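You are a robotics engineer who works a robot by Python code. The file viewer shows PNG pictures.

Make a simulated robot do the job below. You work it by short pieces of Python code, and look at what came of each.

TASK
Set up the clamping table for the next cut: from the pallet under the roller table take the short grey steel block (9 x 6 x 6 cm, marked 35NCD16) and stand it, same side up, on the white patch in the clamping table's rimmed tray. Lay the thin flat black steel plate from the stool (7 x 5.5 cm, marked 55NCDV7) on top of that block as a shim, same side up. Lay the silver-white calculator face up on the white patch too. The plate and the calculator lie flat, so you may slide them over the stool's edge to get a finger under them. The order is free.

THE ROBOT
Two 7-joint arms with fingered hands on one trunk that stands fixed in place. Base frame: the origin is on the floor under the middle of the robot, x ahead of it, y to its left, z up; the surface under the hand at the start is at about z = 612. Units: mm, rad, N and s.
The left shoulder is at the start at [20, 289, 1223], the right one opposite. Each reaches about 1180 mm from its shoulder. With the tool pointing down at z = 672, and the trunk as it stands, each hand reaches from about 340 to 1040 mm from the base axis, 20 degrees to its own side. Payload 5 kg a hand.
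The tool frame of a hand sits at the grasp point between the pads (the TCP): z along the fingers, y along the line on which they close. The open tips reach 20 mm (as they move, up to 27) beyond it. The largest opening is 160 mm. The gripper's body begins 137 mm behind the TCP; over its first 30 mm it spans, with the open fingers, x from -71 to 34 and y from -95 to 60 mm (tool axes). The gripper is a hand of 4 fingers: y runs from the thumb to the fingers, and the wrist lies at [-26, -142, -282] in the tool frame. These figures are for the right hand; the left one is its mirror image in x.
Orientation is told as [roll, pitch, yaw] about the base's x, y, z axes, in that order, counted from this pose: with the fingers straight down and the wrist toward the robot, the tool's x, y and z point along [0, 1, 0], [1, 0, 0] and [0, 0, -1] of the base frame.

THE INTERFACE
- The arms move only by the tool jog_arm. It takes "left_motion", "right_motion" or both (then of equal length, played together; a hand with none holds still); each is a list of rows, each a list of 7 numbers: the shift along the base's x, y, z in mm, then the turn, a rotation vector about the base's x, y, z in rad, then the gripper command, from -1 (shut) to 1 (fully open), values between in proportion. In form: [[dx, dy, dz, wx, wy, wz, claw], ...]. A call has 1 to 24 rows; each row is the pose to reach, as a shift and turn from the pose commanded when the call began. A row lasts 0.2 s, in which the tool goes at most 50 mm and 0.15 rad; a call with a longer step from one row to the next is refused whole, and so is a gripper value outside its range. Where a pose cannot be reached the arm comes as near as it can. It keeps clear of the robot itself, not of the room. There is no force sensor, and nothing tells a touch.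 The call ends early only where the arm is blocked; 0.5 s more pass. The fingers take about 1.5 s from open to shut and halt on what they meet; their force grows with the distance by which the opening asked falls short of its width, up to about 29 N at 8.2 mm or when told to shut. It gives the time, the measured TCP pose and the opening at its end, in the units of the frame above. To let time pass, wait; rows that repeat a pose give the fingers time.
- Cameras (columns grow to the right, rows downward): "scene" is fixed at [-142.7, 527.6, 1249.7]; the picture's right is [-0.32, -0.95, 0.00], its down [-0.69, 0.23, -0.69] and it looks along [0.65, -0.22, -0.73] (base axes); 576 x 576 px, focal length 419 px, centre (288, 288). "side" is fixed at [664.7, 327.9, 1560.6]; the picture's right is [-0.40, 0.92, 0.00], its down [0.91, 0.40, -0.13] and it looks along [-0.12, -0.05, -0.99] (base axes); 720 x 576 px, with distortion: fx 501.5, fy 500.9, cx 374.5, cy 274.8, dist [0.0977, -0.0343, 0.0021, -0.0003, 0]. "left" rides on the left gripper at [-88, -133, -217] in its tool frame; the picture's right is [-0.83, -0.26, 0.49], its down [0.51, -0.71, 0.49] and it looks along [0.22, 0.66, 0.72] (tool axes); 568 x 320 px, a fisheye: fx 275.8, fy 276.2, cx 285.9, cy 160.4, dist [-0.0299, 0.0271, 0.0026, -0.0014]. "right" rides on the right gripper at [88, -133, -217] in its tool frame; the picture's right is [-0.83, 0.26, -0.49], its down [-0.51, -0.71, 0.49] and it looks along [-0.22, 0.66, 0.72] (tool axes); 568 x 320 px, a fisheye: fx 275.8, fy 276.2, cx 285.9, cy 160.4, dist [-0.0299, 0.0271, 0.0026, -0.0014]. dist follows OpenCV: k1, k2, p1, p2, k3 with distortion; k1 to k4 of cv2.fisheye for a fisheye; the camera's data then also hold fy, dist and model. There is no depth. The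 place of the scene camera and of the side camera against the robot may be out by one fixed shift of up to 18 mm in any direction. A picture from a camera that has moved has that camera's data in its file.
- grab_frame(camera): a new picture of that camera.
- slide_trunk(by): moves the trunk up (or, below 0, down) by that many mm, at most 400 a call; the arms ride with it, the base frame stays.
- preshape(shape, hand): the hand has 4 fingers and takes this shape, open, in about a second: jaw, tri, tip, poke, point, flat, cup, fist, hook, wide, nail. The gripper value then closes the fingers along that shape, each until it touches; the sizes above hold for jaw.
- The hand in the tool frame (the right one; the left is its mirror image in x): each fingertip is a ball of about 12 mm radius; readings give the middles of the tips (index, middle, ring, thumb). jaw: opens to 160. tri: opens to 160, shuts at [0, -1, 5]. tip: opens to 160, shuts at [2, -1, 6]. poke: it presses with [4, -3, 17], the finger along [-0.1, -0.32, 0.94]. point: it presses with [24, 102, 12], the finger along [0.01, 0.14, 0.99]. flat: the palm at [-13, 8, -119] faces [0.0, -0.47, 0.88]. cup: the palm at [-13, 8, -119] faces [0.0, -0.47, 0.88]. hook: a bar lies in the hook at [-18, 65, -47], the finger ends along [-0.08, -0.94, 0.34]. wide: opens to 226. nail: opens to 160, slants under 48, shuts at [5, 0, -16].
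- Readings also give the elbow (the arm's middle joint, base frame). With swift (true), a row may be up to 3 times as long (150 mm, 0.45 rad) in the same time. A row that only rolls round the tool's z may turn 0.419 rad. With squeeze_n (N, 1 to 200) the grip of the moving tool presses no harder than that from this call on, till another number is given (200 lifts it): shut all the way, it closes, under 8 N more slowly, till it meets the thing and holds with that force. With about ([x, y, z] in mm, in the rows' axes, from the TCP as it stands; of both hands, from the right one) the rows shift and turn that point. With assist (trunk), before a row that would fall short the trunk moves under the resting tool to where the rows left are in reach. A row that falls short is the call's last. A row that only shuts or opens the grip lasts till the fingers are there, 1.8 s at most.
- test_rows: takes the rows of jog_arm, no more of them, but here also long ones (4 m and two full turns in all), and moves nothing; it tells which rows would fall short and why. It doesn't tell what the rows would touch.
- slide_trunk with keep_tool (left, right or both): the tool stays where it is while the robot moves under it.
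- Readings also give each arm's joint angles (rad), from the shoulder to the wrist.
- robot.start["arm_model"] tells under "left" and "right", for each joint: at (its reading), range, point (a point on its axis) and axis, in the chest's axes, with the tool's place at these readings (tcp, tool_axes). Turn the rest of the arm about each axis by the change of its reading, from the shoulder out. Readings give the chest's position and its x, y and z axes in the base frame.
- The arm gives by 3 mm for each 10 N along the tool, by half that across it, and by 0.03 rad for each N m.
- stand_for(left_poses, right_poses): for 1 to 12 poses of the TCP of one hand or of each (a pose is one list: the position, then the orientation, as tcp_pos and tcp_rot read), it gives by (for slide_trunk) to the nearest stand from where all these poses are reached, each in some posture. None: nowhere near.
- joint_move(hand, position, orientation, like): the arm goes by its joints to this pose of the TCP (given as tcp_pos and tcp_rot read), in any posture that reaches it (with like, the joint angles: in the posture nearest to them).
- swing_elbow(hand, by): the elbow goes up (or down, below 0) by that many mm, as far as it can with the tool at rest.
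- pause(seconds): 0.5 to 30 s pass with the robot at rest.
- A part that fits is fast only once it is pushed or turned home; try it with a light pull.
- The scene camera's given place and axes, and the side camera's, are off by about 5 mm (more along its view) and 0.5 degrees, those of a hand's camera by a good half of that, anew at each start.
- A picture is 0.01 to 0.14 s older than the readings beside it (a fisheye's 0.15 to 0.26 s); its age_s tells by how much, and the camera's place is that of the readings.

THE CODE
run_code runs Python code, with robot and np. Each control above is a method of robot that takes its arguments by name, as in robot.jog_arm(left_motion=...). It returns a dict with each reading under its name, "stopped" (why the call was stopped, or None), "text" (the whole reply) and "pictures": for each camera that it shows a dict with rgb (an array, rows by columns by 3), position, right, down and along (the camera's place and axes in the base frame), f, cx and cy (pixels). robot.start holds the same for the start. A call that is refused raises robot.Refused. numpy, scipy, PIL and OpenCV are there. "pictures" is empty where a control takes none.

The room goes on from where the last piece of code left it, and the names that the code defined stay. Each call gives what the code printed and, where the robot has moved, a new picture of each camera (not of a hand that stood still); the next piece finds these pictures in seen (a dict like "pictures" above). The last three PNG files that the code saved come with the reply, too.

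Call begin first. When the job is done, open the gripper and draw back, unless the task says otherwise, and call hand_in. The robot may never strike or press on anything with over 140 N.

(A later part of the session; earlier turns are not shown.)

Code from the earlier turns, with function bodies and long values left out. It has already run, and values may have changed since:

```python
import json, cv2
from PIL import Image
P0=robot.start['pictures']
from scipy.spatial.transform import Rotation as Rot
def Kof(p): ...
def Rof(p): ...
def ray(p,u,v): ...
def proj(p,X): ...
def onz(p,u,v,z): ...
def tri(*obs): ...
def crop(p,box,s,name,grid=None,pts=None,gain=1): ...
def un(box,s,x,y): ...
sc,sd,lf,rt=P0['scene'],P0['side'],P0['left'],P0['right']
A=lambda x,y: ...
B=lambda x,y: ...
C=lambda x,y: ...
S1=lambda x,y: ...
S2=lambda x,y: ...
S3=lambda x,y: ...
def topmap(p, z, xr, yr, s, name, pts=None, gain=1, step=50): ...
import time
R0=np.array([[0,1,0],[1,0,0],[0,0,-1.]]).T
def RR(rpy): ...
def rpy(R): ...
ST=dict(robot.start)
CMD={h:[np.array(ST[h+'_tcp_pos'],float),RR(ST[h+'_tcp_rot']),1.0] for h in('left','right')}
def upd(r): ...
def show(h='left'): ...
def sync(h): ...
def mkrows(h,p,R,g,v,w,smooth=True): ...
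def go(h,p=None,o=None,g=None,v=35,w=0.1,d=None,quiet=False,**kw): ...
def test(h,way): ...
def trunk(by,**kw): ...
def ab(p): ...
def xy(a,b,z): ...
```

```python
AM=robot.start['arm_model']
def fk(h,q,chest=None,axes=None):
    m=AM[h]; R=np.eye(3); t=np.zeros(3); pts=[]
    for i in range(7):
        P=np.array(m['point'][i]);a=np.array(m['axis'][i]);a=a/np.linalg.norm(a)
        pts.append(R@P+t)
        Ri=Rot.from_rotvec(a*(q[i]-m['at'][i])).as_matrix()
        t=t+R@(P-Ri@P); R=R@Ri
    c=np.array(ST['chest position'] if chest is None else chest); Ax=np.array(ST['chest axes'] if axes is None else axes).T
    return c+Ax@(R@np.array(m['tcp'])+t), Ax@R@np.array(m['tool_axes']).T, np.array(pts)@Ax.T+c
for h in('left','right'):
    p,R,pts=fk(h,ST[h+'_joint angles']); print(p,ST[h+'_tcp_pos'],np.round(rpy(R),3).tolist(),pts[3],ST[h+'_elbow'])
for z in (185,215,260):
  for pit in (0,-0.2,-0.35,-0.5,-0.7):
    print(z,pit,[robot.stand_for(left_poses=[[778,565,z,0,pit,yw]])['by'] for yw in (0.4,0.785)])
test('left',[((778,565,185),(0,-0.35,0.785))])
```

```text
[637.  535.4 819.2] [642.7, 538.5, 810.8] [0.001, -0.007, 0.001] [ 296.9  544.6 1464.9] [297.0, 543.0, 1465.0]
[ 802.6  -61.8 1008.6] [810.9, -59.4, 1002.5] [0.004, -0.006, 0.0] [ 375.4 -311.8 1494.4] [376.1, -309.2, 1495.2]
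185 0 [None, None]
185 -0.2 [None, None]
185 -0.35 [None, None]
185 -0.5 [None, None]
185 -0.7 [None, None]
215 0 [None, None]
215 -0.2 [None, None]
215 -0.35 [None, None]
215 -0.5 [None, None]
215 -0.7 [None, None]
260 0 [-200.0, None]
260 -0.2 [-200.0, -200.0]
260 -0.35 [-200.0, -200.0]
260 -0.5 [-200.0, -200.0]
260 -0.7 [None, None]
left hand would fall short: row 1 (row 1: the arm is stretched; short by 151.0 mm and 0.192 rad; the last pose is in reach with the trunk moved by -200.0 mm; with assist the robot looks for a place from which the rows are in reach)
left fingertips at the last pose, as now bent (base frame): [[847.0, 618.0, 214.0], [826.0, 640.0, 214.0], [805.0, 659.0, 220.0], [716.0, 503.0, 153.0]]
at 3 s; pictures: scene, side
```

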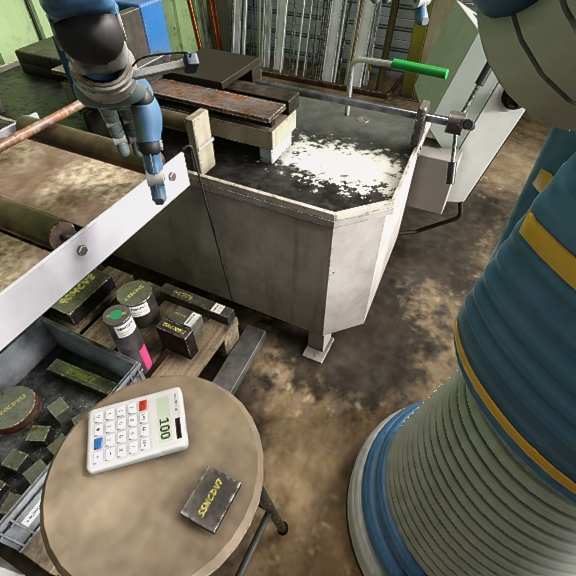

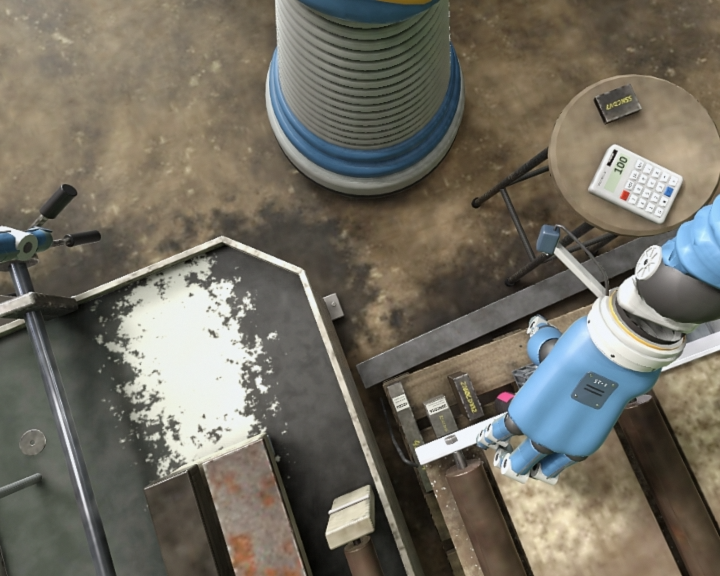

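```python
from scipy.optimize import least_squares
def ik(h,p,R,q0,chest=None,wq=0.5):
    m=AM[h]; lo,hi=np.array(m['range']).T
    def f(q):
        a,b,_=fk(h,q,chest); return np.r_[a-p,300*Rot.from_matrix(b@R.T).as_rotvec(),wq*(q-q0)]
    s=least_squares(f,np.clip(q0,lo+1e-3,hi-1e-3),bounds=(lo,hi)); return s.x,np.linalg.norm(s.fun[:6])
for pit in (0,-0.1,-0.2,-0.35,-0.5):
  for z in (175,195):
    q,e=ik('left',np.array([778,565,z]),RR((0,pit,0.785)),np.array([1,.4,0,.7,0,0,0.]),chest=[11,4,997])
    print(pit,z,np.round(q,2).tolist(),round(e,1))
go('right',(520,-380,1100))
go('left',(643,538,860))
test('left',[(xy(700,-90,860),(0,0,0.785))])
r=go('left',xy(700,-90,860),(0,0,0.785))
```

```text
0 175 [1.01, 0.12, -0.68, 0.36, 0.11, -0.23, 1.09] 0.0
0 195 [1.09, 0.06, -0.71, 0.56, 0.33, -0.14, 0.88] 0.0
-0.1 175 [1.06, 0.31, 0.43, 0.51, 1.11, 0.42, -1.0] 0.0
-0.1 195 [1.16, 0.3, 0.26, 0.65, 1.09, 0.41, -0.83] 0.0
-0.2 175 [1.07, 0.27, 0.28, 0.56, 0.94, 0.49, -0.68] 0.0
-0.2 195 [1.16, 0.26, 0.17, 0.7, 0.92, 0.5, -0.56] 0.0
-0.35 175 [1.01, 0.23, 0.28, 0.55, 0.76, 0.66, -0.49] 0.0
-0.35 195 [1.11, 0.24, 0.2, 0.69, 0.75, 0.69, -0.41] 0.0
-0.5 175 [0.89, 0.2, 0.35, 0.4, 0.64, 0.78, -0.46] 0.0
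-0.5 195 [1.01, 0.21, 0.26, 0.6, 0.65, 0.85, -0.37] 0.0
right t 7.1 pos [ 517.4 -381.7 1104.4] rot [0.002, -0.002, 0.0] w 159.7 stop None | cmd [ 520. -380. 1100.] [0.0, 0.0, 0.0]
   q [2.978, 1.229, 0.485, 2.334, 1.496, 1.15, -2.15] elbow [76.2, -703.9, 1382.2] chest [8.0, 0.7, 1222.5] tips [[11.3, 90.9, 5.0], [-18.6, 91.2, 6.1], [-47.8, 92.8, -0.1], [-1.3, -92.8, 2.9]]
left t 8.8 pos [642.6 536.4 862.5] rot [-0.002, 0.002, 0.0] w 159.6 stop None | cmd [643. 538. 860.] [-0.002, 0.002, 0.0]
   q [2.491, 0.592, -0.234, 1.915, -0.592, 0.143, -0.038] elbow [270.5, 546.4, 1496.0] chest [7.6, 0.5, 1222.4] tips [[-11.7, 91.2, 5.1], [19.7, 91.7, 5.7], [48.3, 93.0, 0.1], [0.3, -93.0, 2.8]]
every row is in reach
left fingertips at the last pose, as now bent (base frame): [[630.0, 487.0, 858.0], [610.0, 509.0, 857.0], [590.0, 530.0, 863.0], [492.0, 364.0, 860.0]]
left t 11.9 pos [557.5 428.8 862.4] rot [0.006, -0.004, 0.783] w 159.6 stop None | cmd [558.6 431.3 860. ] [0.0, 0.0, 0.785]
   q [2.403, -0.199, -0.276, 2.281, 0.351, 0.34, 0.428] elbow [341.1, 210.1, 1525.8] chest [6.6, -1.5, 1223.5] tips [[-11.7, 91.2, 5.1], [19.7, 91.7, 5.7], [48.3, 93.0, 0.1], [0.3, -93.0, 2.8]]
at 12 s; pictures: scene, right, left, side
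```

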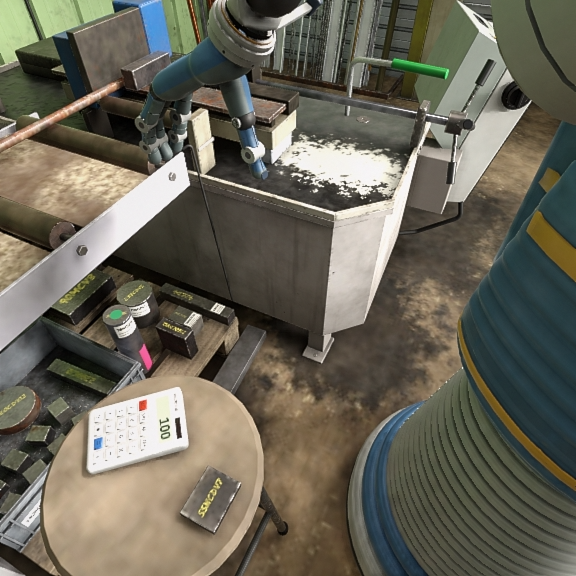

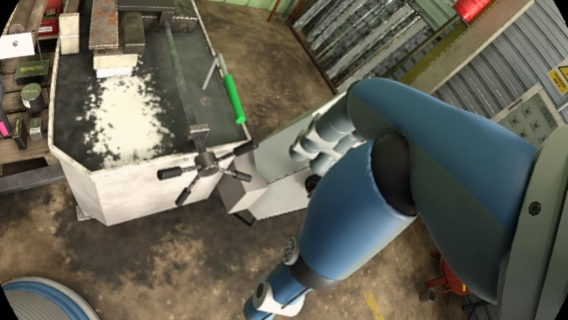

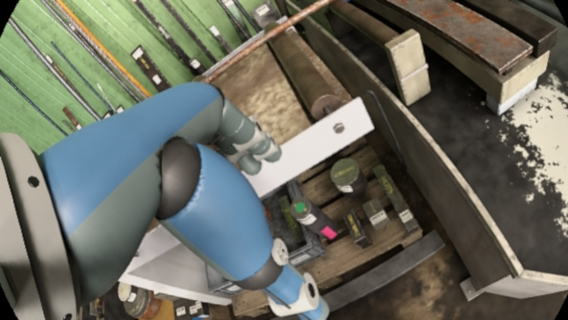

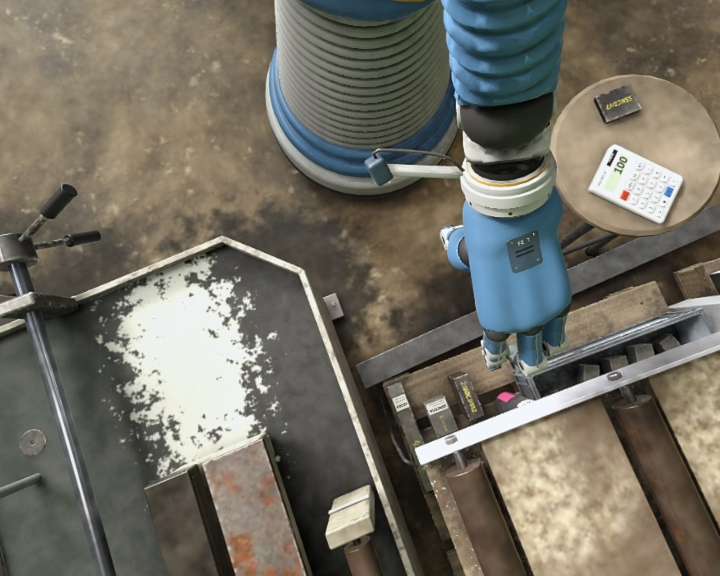

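```python
LOG=[('start',P0),('v1',dict(seen))]
r=trunk(-225); show(); show('right')
test('left',[(xy(760,-100,500),(0,0,0.785)),(xy(850,-130,420),(0,0,0.785)),(xy(950,-150,330),(0,0,0.785)),(xy(950,-150,180),(0,0,0.785))])
```

```text
None [0.0, 690.0]
left t 15.4 pos [558.4 429.8 638.1] rot [0.004, -0.004, 0.783] w 159.6 stop None | cmd [558.4 429.8 638.1] [0.004, -0.004, 0.783]
   q [2.398, -0.201, -0.278, 2.278, 0.347, 0.34, 0.435] elbow [339.4, 208.5, 1303.6] chest [6.3, -1.4, 999.7] tips [[-11.7, 91.2, 5.1], [19.7, 91.7, 5.7], [48.3, 93.0, 0.1], [0.3, -93.0, 2.8]]
right t 15.4 pos [ 517.6 -382.8  878.7] rot [0.0, 0.002, 0.0] w 159.7 stop None | cmd [ 517.6 -382.8  878.7] [0.0, 0.002, 0.0]
   q [2.967, 1.223, 0.49, 2.332, 1.492, 1.148, -2.147] elbow [77.9, -703.1, 1160.1] chest [6.3, -1.4, 999.7] tips [[11.3, 90.9, 5.0], [-18.6, 91.2, 6.1], [-47.8, 92.8, -0.1], [-1.3, -92.8, 2.9]]
every row is in reach
left fingertips at the last pose, as now bent (base frame): [[849.0, 622.0, 175.0], [828.0, 644.0, 174.0], [808.0, 666.0, 180.0], [711.0, 500.0, 177.0]]
at 15 s; pictures: scene, right, left, side
```

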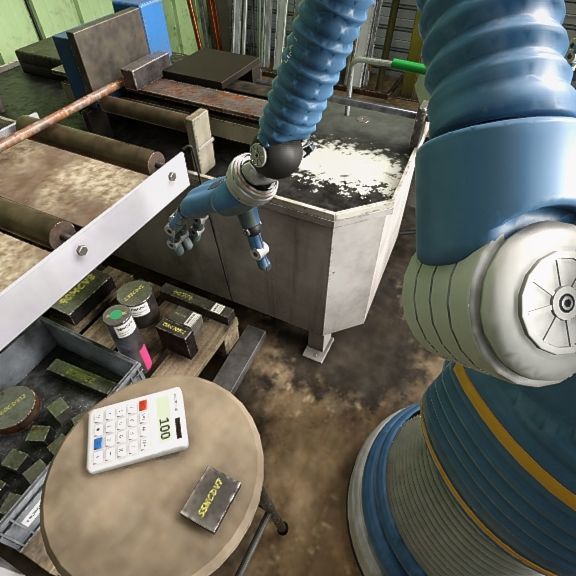

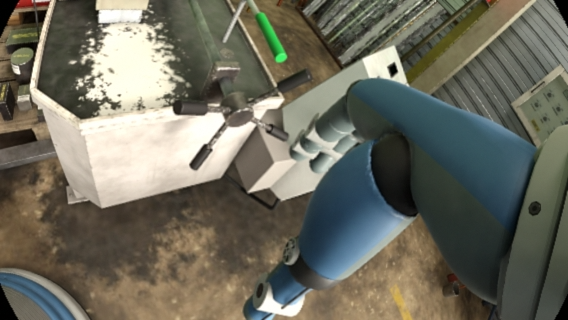

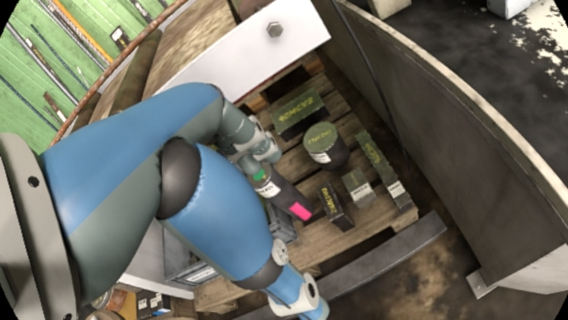

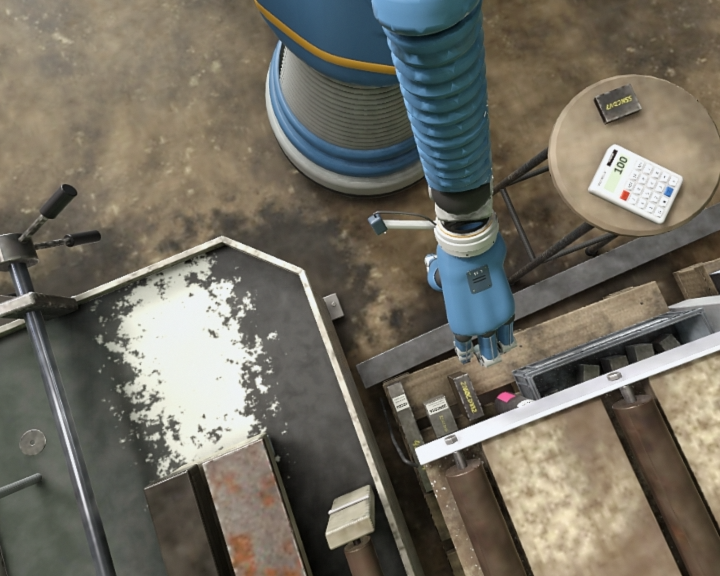

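```python
LOG.append(('v2',dict(seen)))
X,e=tri((sc,116,314),(seen['left'],259,175),(LOG[1][1]['left'],300,207)); print('pink top',ab(X),e)
X,e=tri((sc,134,293),(seen['left'],320,137),(LOG[1][1]['left'],345,171)); print('fat top',ab(X),e)
go('left',xy(720,-100,480),(0,0,0.785))
r=go('left',xy(790,-120,430),(0,0,0.785))
time.sleep(0.4)
def grab(c='left'):
    r=robot.grab_frame(camera=c); return r['pictures'][c]
V3=grab(); crop(V3,(220,20,520,280),4,'a.png',grid=20,gain=1.4)
```

```text
pink top [994.5  38.4 395. ] [0.7 3.4 3.2]
fat top [1115.7 -121.8  264. ] [1.5 3.2 3.5]
left t 17.2 pos [578.3 439.3 480.3] rot [-0.001, 0.001, 0.784] w 159.6 stop None | cmd [579.8 438.4 480. ] [0.0, 0.0, 0.785]
   q [2.018, -0.12, -0.253, 2.073, 0.38, 0.527, 0.471] elbow [436.6, 240.2, 1162.1] chest [6.7, -1.2, 999.7] tips [[-11.7, 91.2, 5.1], [19.7, 91.7, 5.7], [48.3, 93.0, 0.1], [0.3, -93.0, 2.8]]
left t 18.8 pos [642.5 474.  429.2] rot [-0.001, 0.001, 0.784] w 159.6 stop None | cmd [643.5 473.8 430. ] [0.0, 0.0, 0.785]
   q [1.881, -0.068, -0.298, 1.819, 0.389, 0.415, 0.435] elbow [456.5, 269.0, 1105.2] chest [6.9, -1.7, 1000.3] tips [[-11.7, 91.2, 5.1], [19.7, 91.7, 5.7], [48.3, 93.0, 0.1], [0.3, -93.0, 2.8]]
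at 19 s; pictures: scene, left, side, a.png
```

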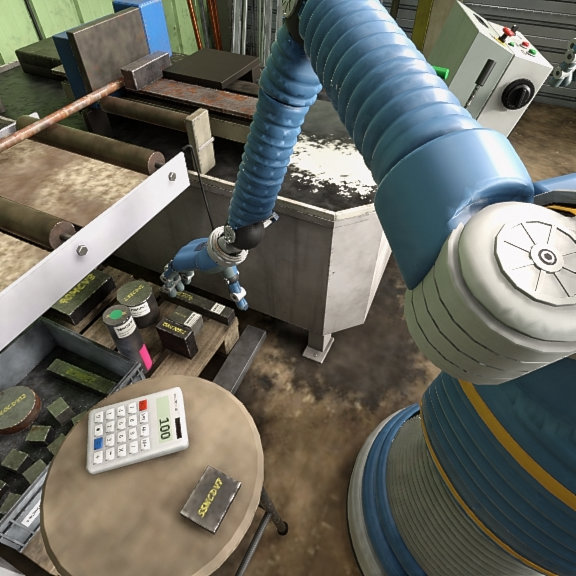

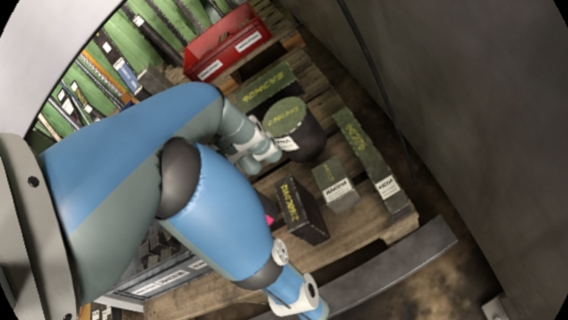

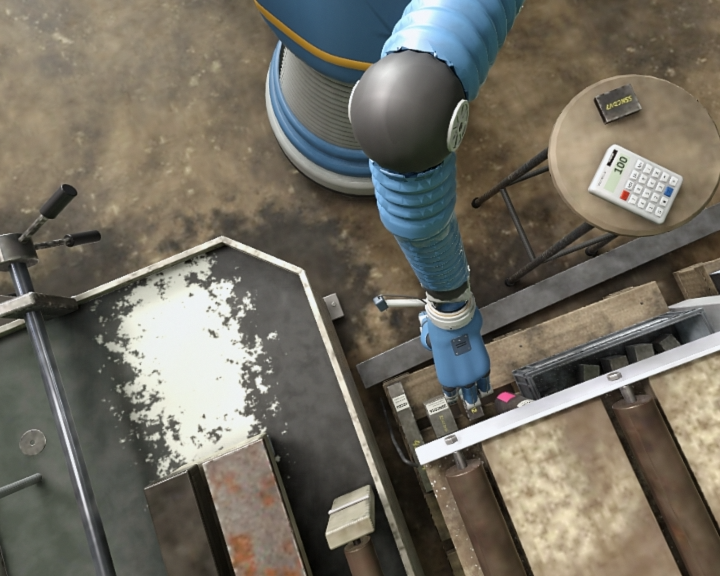

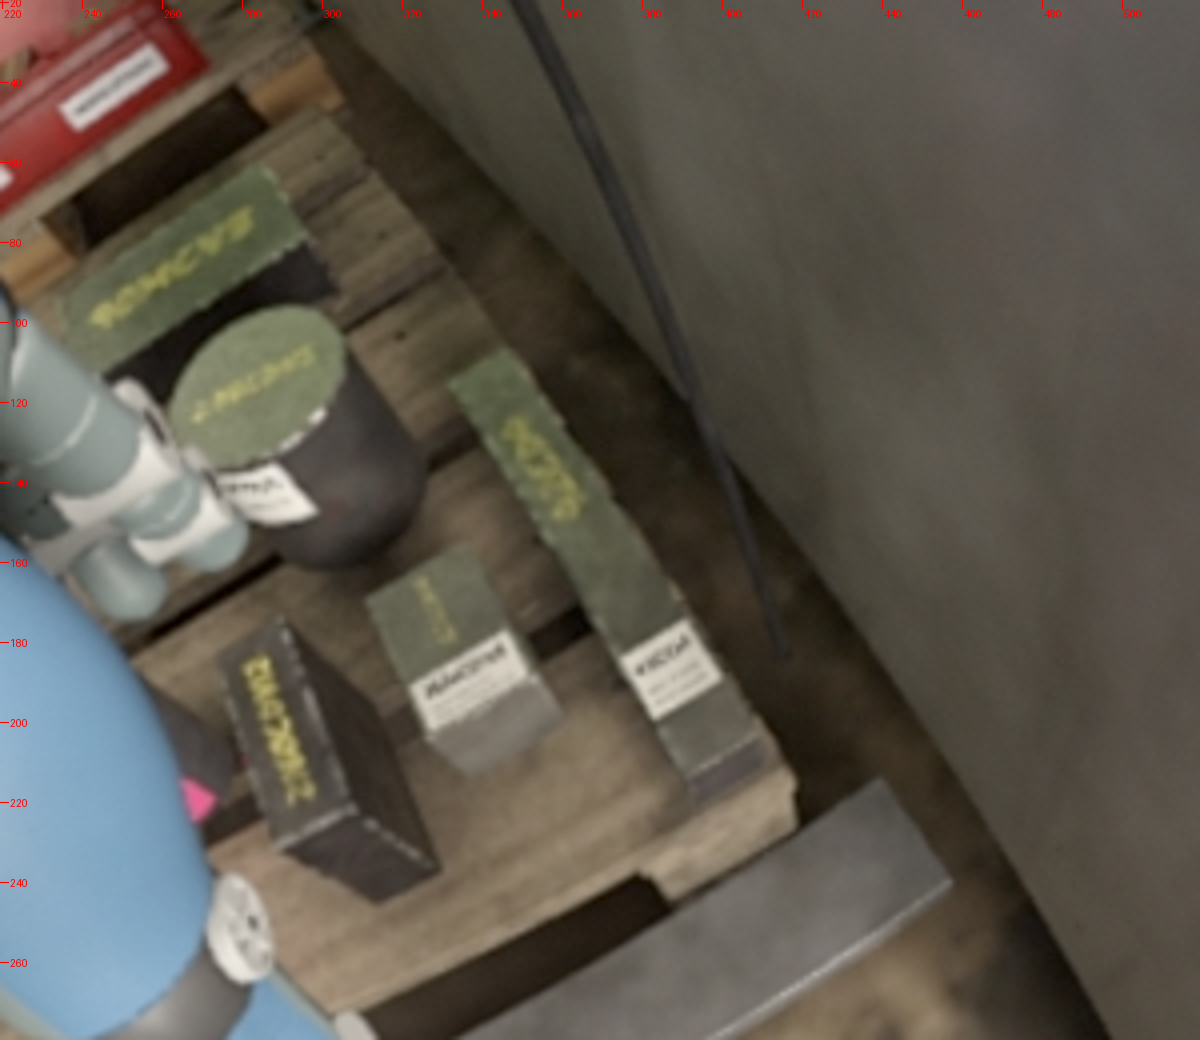

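```python
def shape(s,h='left'):
    r=upd(robot.preshape(shape=s,hand=h)); CMD[h][2]=1.0; show(h); return r
def grip(g,h='left',n=1,**kw):
    r=upd(robot.jog_arm(**{h+'_motion':[[0,0,0,0,0,0,float(g)]]*n},**kw)); CMD[h][2]=g
    print('g',g,'w',ST[h+'_grip_width'],ST[h+'_fingertips'],r['stopped']); return r
for g in (0.5,0.125,-0.25): grip(g)
shape('tri')
for g in (0.125,-0.25,0.6): grip(g)
r=go('left',xy(890,-140,350),(0,0,0.785))
time.sleep(0.4)
V4=grab(); crop(V4,(200,60,460,320),4,'a.png',grid=20,gain=1.4)
```

```text
g 0.5 w 119.4 [[-10.2, 71.0, 6.3], [19.6, 71.9, 5.6], [48.3, 73.7, -0.2], [0.4, -72.6, 5.0]] None
g 0.125 w 89.3 [[-10.8, 57.1, 6.5], [19.2, 57.2, 6.1], [48.0, 58.7, 0.0], [-0.4, -57.8, 5.5]] None
g -0.25 w 59.8 [[-10.7, 42.4, 5.8], [18.9, 42.1, 5.7], [47.6, 42.9, 0.4], [0.2, -43.4, 4.5]] None
left t 24.0 pos [642.6 473.9 429.2] rot [0.001, -0.004, 0.785] w 153.0 stop None | cmd [643.5 473.8 430. ] [0.0, 0.0, 0.785]
   q [1.88, -0.072, -0.3, 1.82, 0.393, 0.419, 0.436] elbow [456.9, 266.9, 1105.6] chest [6.9, -1.7, 1000.2] tips [[-14.2, 90.8, 5.6], [15.2, 92.1, 7.0], [44.9, -11.8, -80.1], [-0.1, -91.8, 3.3]]
g 0.125 w 90.2 [[-15.7, 57.0, 5.5], [15.0, 56.7, 5.7], [44.9, -11.1, -87.7], [0.3, -59.2, 5.2]] None
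g -0.25 w 59.6 [[-14.6, 42.0, 5.6], [15.3, 42.3, 5.9], [44.9, -11.1, -87.7], [-0.2, -43.9, 5.4]] None
g 0.6 w 129.1 [[-14.4, 75.2, 6.1], [15.7, 75.5, 5.5], [44.9, -11.1, -87.7], [-0.6, -78.4, 4.7]] None
left t 30.2 pos [728.4 530.1 350.6] rot [-0.001, 0.001, 0.783] w 129.2 stop None | cmd [728.3 530.3 350. ] [0.0, 0.0, 0.785]
   q [1.641, 0.003, -0.374, 1.386, 0.435, 0.222, 0.398] elbow [466.5, 301.7, 1000.9] chest [7.3, -1.4, 1000.2] tips [[-14.4, 75.2, 6.1], [15.7, 75.5, 5.5], [44.9, -11.1, -87.7], [-0.6, -78.4, 4.7]]
at 30 s; pictures: scene, left, side, a.png
```

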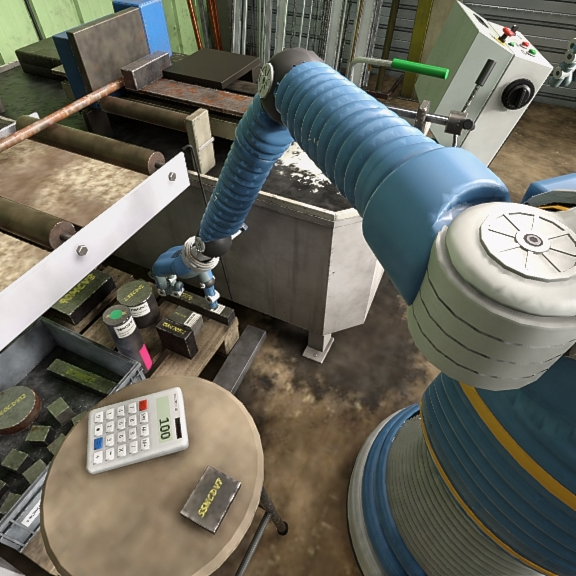

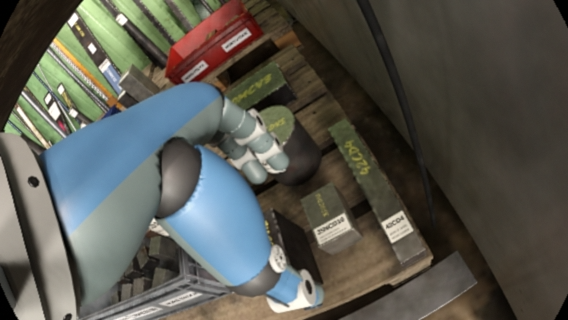

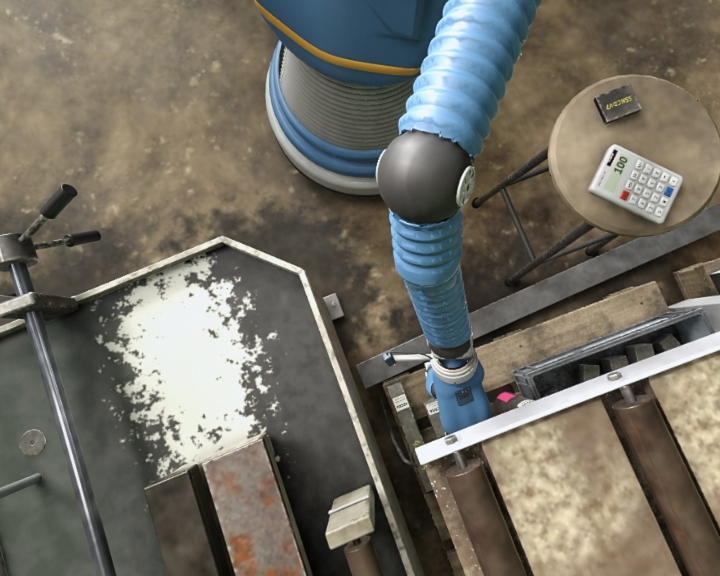

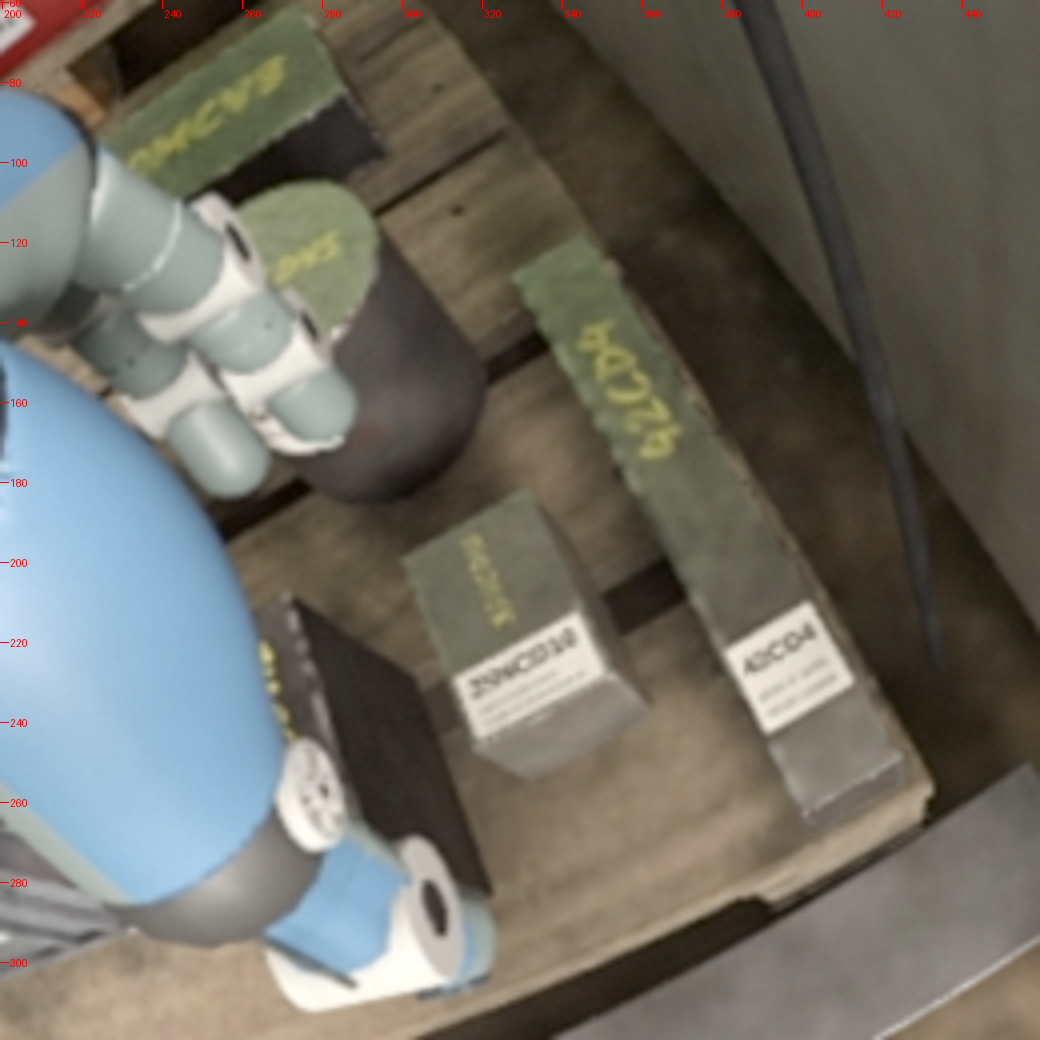

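```python
F3=lambda x,y:(V3,*un((220,20),4,x,y)); F4=lambda x,y:(V4,*un((200,60),4,x,y))
obs={'far+':[(365,597),(403,559)],'far-':[(467,541),(528,489)],'near+':[(427,738),(478,744)],'near-':[(535,675),(612,672)],'bot+':[(470,778),(530,780)],'bot-':[(564,717),(652,707)]}
loc={'far+':(45,30,0),'far-':(45,-30,0),'near+':(-45,30,0),'near-':(-45,-30,0),'bot+':(-45,30,-60),'bot-':(-45,-30,-60)}
for k,(a,b) in obs.items():
    X,e=tri(F3(*a),F4(*b)); print(k,ab(X),e)
def boxpts(x): return {k:x[:3]+Rot.from_euler('z',x[3]).apply(np.array(v)*[x[4]/90,x[5]/60,x[6]/60]) for k,v in loc.items()}
def f(x):
    P=boxpts(x); r=[]
    for k,(a,b) in obs.items():
        for F,q in((F3,a),(F4,b)):
            p,u,v=F(*q); r+=list(proj(p,P[k])[0]-[u,v])
    return np.r_[r,0.1*(x[4:]-[90,60,60])]
s=least_squares(f,[778,565,210,.785,90,60,60]); print(ab(s.x[:3]),s.x[3]*57.3,s.x[4:],s.fun)
BLK=s.x
zt=s.x[2]; zb=zt-60
for q in [(380,502),(430,492),(487,385),(330,490)]: print('cyl base',ab(onz(*F4(*q),zb)))
for q in [(415,680),(492,893)]: print('black base',ab(onz(*F4(*q),zb)))
X,e=tri(F3(283,618),F4(289,595)); print('black far top',ab(X),e)
X,e=tri(F3(785,660),F4(935,665)); print('cable end',ab(X),e)
# cable: intersect planes
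pl=[]
for (p,a,b) in [(V3,un((220,20),4,530,10),un((220,20),4,740,520)),(sc,(205,190),(227,280))]:
    o,d1=ray(p,*a);_,d2=ray(p,*b); n=np.cross(d1,d2); pl.append((n,n@o))
for z in (200,400,500,600): print('cable',ab(np.linalg.solve([pl[0][0],pl[1][0],[0,0,1]],[pl[0][1],pl[1][1],z])))
```

```text
far+ [ 975.1 -126.3  236.9] [1.4 1.4]
far- [ 969.7 -181.3  242.4] [0. 0.]
near+ [ 904.5 -122.   213.9] [1.1 1.1]
near- [ 900.  -178.8  224.5] [0.3 0.3]
bot+ [ 898.7 -124.4  169.5] [0.3 0.3]
bot- [ 902.5 -179.   169.9] [0.5 0.5]
[ 942.1 -151.3  223.3] 45.68971589049508 [83.5 54.9 53.3] [ 1.   1.1 -0.1 -0.3 -0.7  0.6 -0.6 -0.8  0.7 -0.4 -0.9  0.3  0.1 -0.1  0.6 -0.3 -0.1 -0.6 -0.6 -0.8  0.7  0.6  0.3  0.9 -0.7 -0.5 -0.7]
cyl base [1056.9 -104.4  163.3]
cyl base [1047.5 -128.6  163.3]
cyl base [1084.7 -174.   163.3]
cyl base [1078.4  -82.7  163.3]
black base [965.  -91.9 163.3]
black base [864.3 -92.8 163.3]
black far top [960. -95. 274.] [0.9 0.9]
cable end [ 848.7 -275.4  214.4] [1.6 1.6]
cable [ 849.7 -277.   200. ]
cable [ 864.1 -274.5  400. ]
cable [ 871.4 -273.3  500. ]
cable [ 878.6 -272.   600. ]
at 30 s; pictures: none, as the robot has not moved
```

```python
V2=LOG[2][1]['left']; V1=LOG[1][1]['left']
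O=[(k,F3(*a)) for k,(a,b) in obs.items()]+[(k,F4(*b)) for k,(a,b) in obs.items()]
def fit(O,wd):
    def f(x):
        P=boxpts(x); r=[]
        for k,(p,u,v) in O: r+=list(proj(p,P[k])[0]-[u,v])
        return np.r_[r,wd*(x[4:]-[90,60,60])]
    s=least_squares(f,[778,565,210,.785,90,60,60]); print(ab(s.x[:3]),s.x[3]*57.3,s.x[4:],np.abs(s.fun).max()); return s.x
fit(O,5); fit(O[6:],5); fit(O[:6],5)
O2=O+[('far-',C(492,342)),('near-',C(646,386)),('near+',C(608,492)),('far+',C(452,445))]
fit(O2,5); BLK=fit(O2,0.1)
fit(O2+[('near-',B(393,388)),('near+',B(510,338)),('near-',A(806,300)),('far-',A(716,262))],0.1)
pts=list(boxpts(BLK).values())
crop(V2,(320,140,420,230),9,'a.png',pts=pts,gain=1.4)
crop(sd,(400,370,490,450),9,'b.png',pts=pts,gain=1.4)
crop(sc,(140,280,230,370),9,'c.png',pts=pts,gain=1.4)
```

```text
[ 956.9 -146.7  199.5] 45.60980469673774 [90.  59.9 60. ] 2.268584131814407
[ 960.4 -143.9  188.4] 45.9173171684128 [90. 60. 60.] 0.9038644569144481
[ 963.3 -147.1  194. ] 45.088945682770515 [90. 60. 60.] 0.941474609883926
[ 954.3 -147.7  204. ] 45.59104519220325 [89.9 59.9 60. ] 2.472749860583548
[ 948.5 -149.2  212.7] 45.784168983936496 [86.5 56.6 54.1] 1.4628458713251575
[ 947.7 -149.2  213.3] 45.72119780400645 [87.2 56.2 52.6] 2.0568296323897357
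at 30 s; pictures: a.png, b.png, c.png
```

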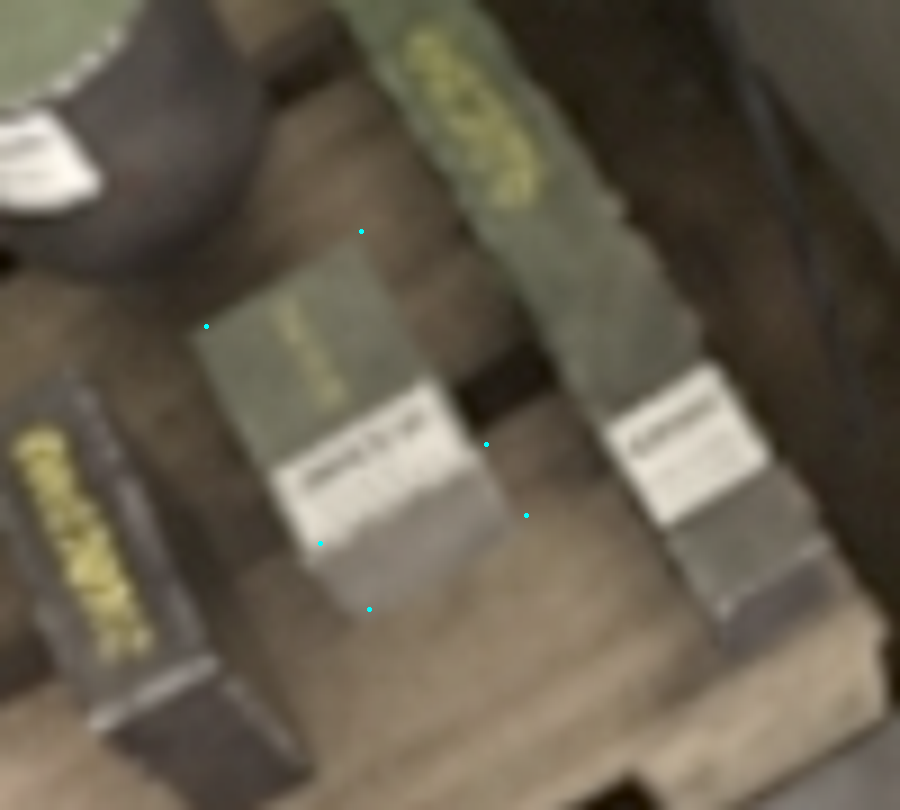

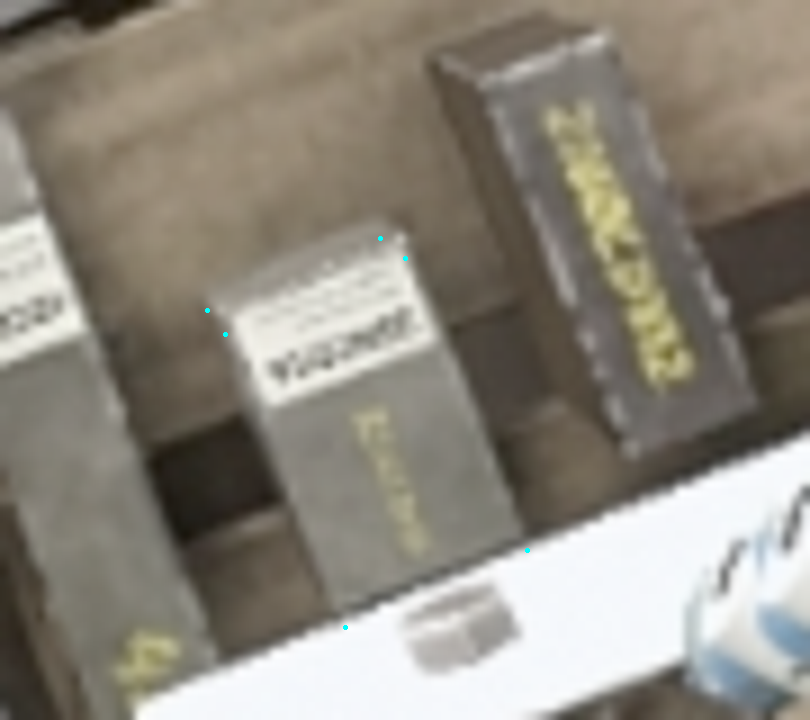

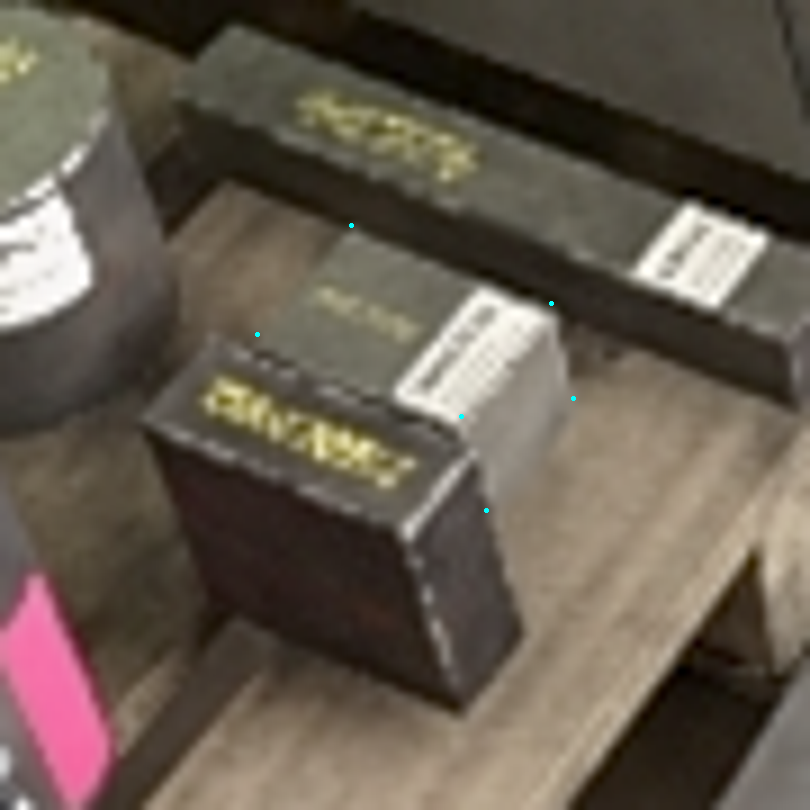

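```python
LOG.append(('v4',dict(seen)))
def toolpts(P,h='left'):
    return np.array(ST[h+'_tcp_pos'])+np.atleast_2d(P)@RR(ST[h+'_tcp_rot']).T
tp=toolpts(ST['left_fingertips'])
crop(seen['scene'],(140,220,250,330),9,'a.png',pts=tp,gain=1.4,grid=10)
crop(V4,(160,80,340,320),4,'b.png',pts=tp,gain=1.4,grid=20)
crop(LOG[1][1]['scene'],(120,20,300,200),6,'c.png',gain=1.4,grid=20)
```

```text
at 30 s; pictures: a.png, b.png, c.png
```

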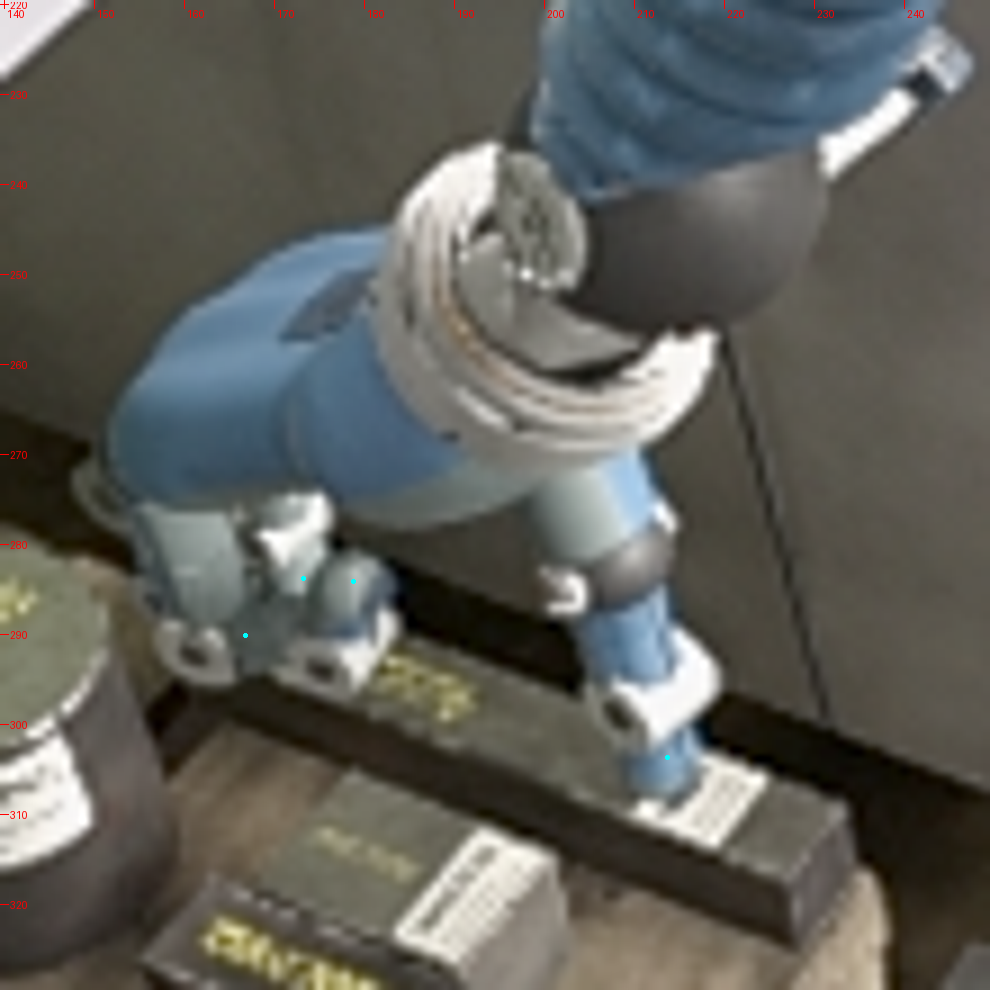

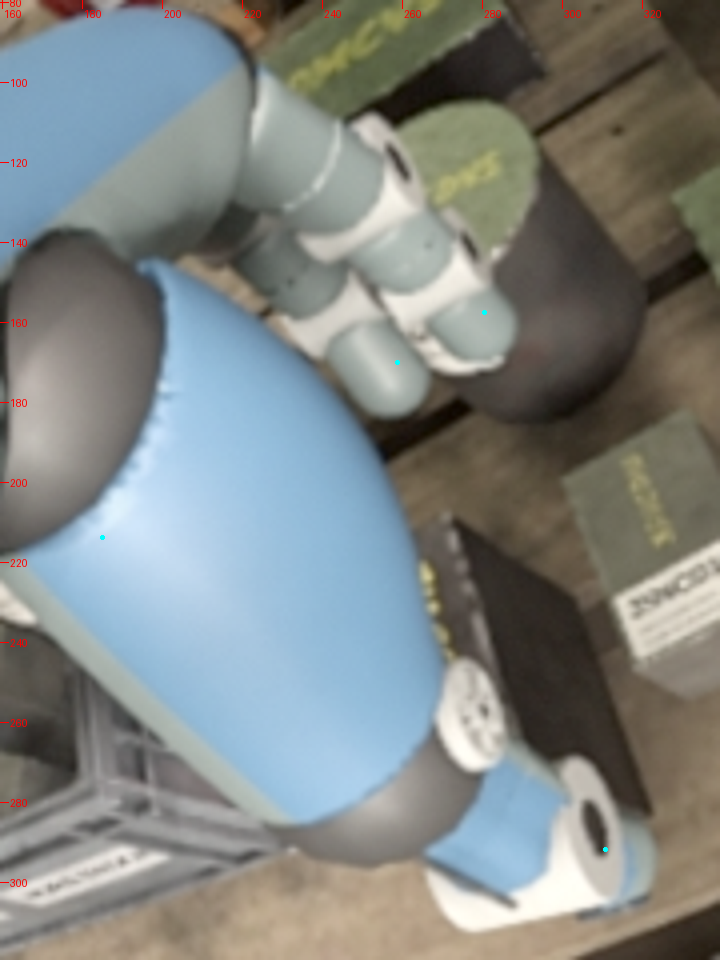

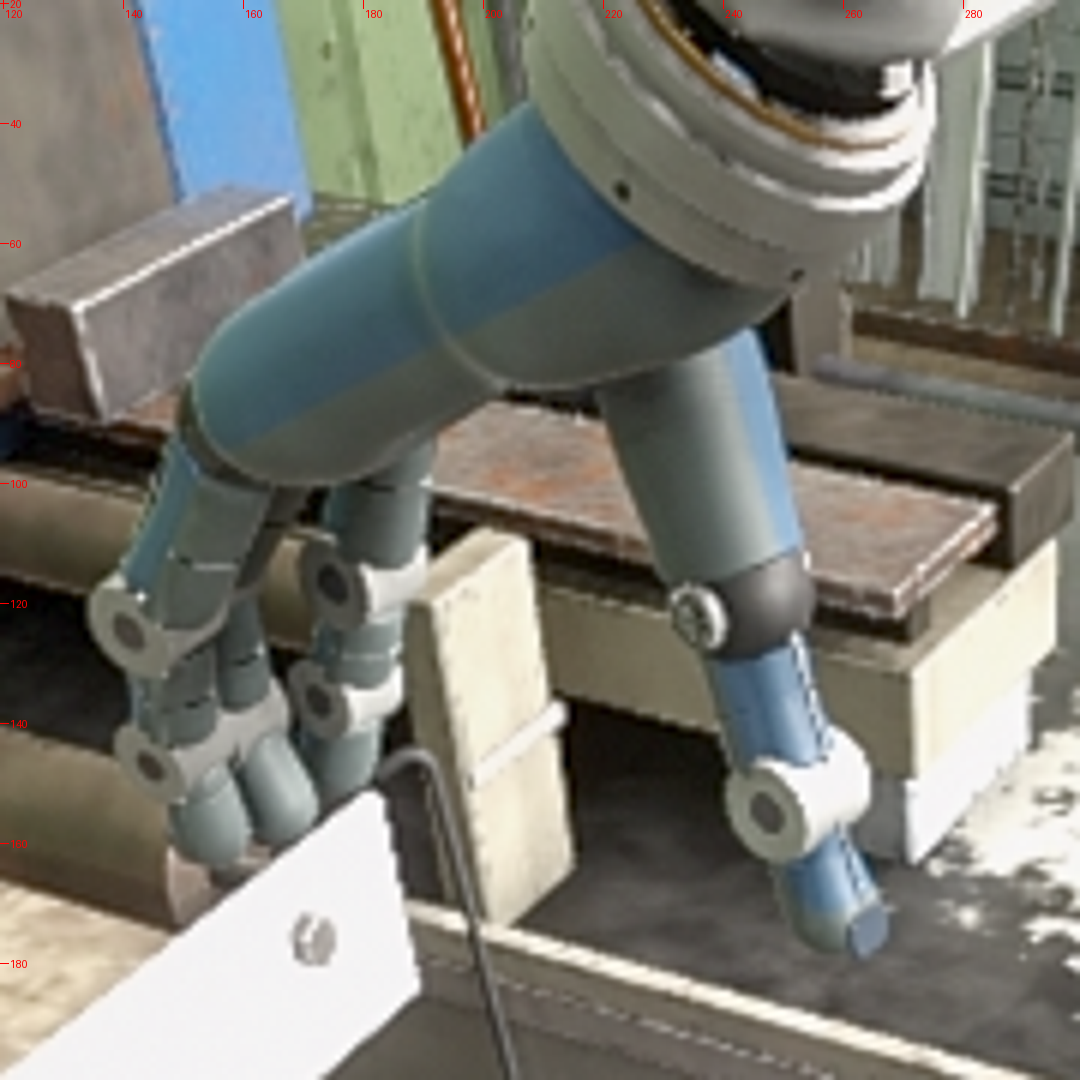

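```python
def ontoolplane(p,u,v,x,pos,R):
    o,d=ray(p,u,v); o=R.T@(o-pos); d=R.T@d; return o+d*(x-o[0])/d[0]
pos=np.array(ST['left_tcp_pos']);R=RR(ST['left_tcp_rot']); p=seen['scene']
for nm,q,x in [('PIP',(200,655),58),('DIP',(320,667),58),('tip',(352,585),45),('thumb IP',(620,710),17),('thumb tip',(660,775),0)]:
    print(nm,ontoolplane(p,*un((140,220),9,*q),x,pos,R))
pos=np.array([557.5,428.8,862.4]);R=RR([0.006,-0.004,0.783]); p=LOG[1][1]['scene']
for nm,q,x in [('ring PIP',(130,632),61),('ring DIP',(152,765),61),('ring tip',(210,825),48),('ring MCP',(215,440),55),('index PIP',(333,582),2),('index DIP',(320,705),2),('thumb MCP',(700,618),18),('thumb IP',(766,812),17),('thumb tip',(835,905),0),('mid tip',(283,805),20)]:
    print(nm,ontoolplane(p,*un((120,20),6,*q),x,pos,R))
X,e=tri(F3(283,618),A(655,308),B(672,483)); print('black far -b top',ab(X),e)
X,e=tri(F3(355,808),A(772,360),B(560,236),C(630,562)); print('black near -b top',ab(X),e)
for q in [(380,502),(430,492),(487,385),(330,490)]: print('cyl base',ab(onz(*F4(*q),157)))
for q in [(415,680),(492,893)]: print('black base',ab(onz(*F4(*q),157)))
```

```text
PIP [ 58.   48.8 -39.3]
DIP [ 58.   -1.6 -58.1]
tip [ 45.  -10.3 -85.9]
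thumb IP [ 17.  -78.8 -35.7]
thumb tip [  0.  -74.3  14.8]
ring PIP [ 61.   98.6 -61.4]
ring DIP [ 61.  103.4 -20.2]
ring tip [48.  99.5  4.5]
ring MCP [  55.    57.5 -119.3]
index PIP [  2.   73.9 -57.1]
index DIP [  2.   88.4 -15.8]
thumb MCP [ 18.  -63.7 -82. ]
thumb IP [ 17.  -79.5 -29.3]
thumb tip [  0.  -90.3   6. ]
mid tip [20.  95.2 10.5]
black far -b top [971.  -86.9 260.9] [3.6 0.6 3.5]
black near -b top [866.  -88.2 256.6] [2.6 0.9 4.2 2.9]
cyl base [1061.7 -102.5  157. ]
cyl base [1052.1 -127.1  157. ]
cyl base [1089.9 -173.2  157. ]
cyl base [1083.5  -80.5  157. ]
black base [968.3 -89.8 157. ]
black base [866.1 -90.7 157. ]
at 30 s; pictures: none, as the robot has not moved
```

```python
OB=(0.10,0,0.797)
test('left',[(xy(945,-150,300),OB),(xy(947,-151,192),OB)])
r=go('left',xy(940,-148,300),OB,g=0.5,v=20)
time.sleep(0.4)
V5=grab(); S5=grab('scene')
pts=list(boxpts(BLK).values())
crop(V5,(200,80,440,320),4,'a.png',grid=20,gain=1.4,pts=pts)
crop(S5,(120,240,240,360),8,'b.png',grid=20,gain=1.4,pts=toolpts(ST['left_fingertips']))
```

```text
every row is in reach
left fingertips at the last pose, as now bent (base frame): [[839.0, 608.0, 183.0], [817.0, 628.0, 187.0], [742.0, 580.0, 283.0], [721.0, 507.0, 187.0]]
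left t 31.9 pos [767.4 560.4 298.5] rot [0.102, 0.01, 0.801] w 121.6 stop None | cmd [769.3 560.  300. ] [0.1, 0.0, 0.797]
   q [1.375, -0.094, -0.705, 1.005, 0.618, -0.105, 0.494] elbow [454.1, 267.0, 888.2] chest [6.7, -0.7, 999.6] tips [[-15.0, 72.0, 7.7], [14.9, 71.0, 5.5], [44.9, -11.1, -87.7], [0.0, -72.4, 5.0]]
at 32 s; pictures: scene, left, side, a.png, b.png
```

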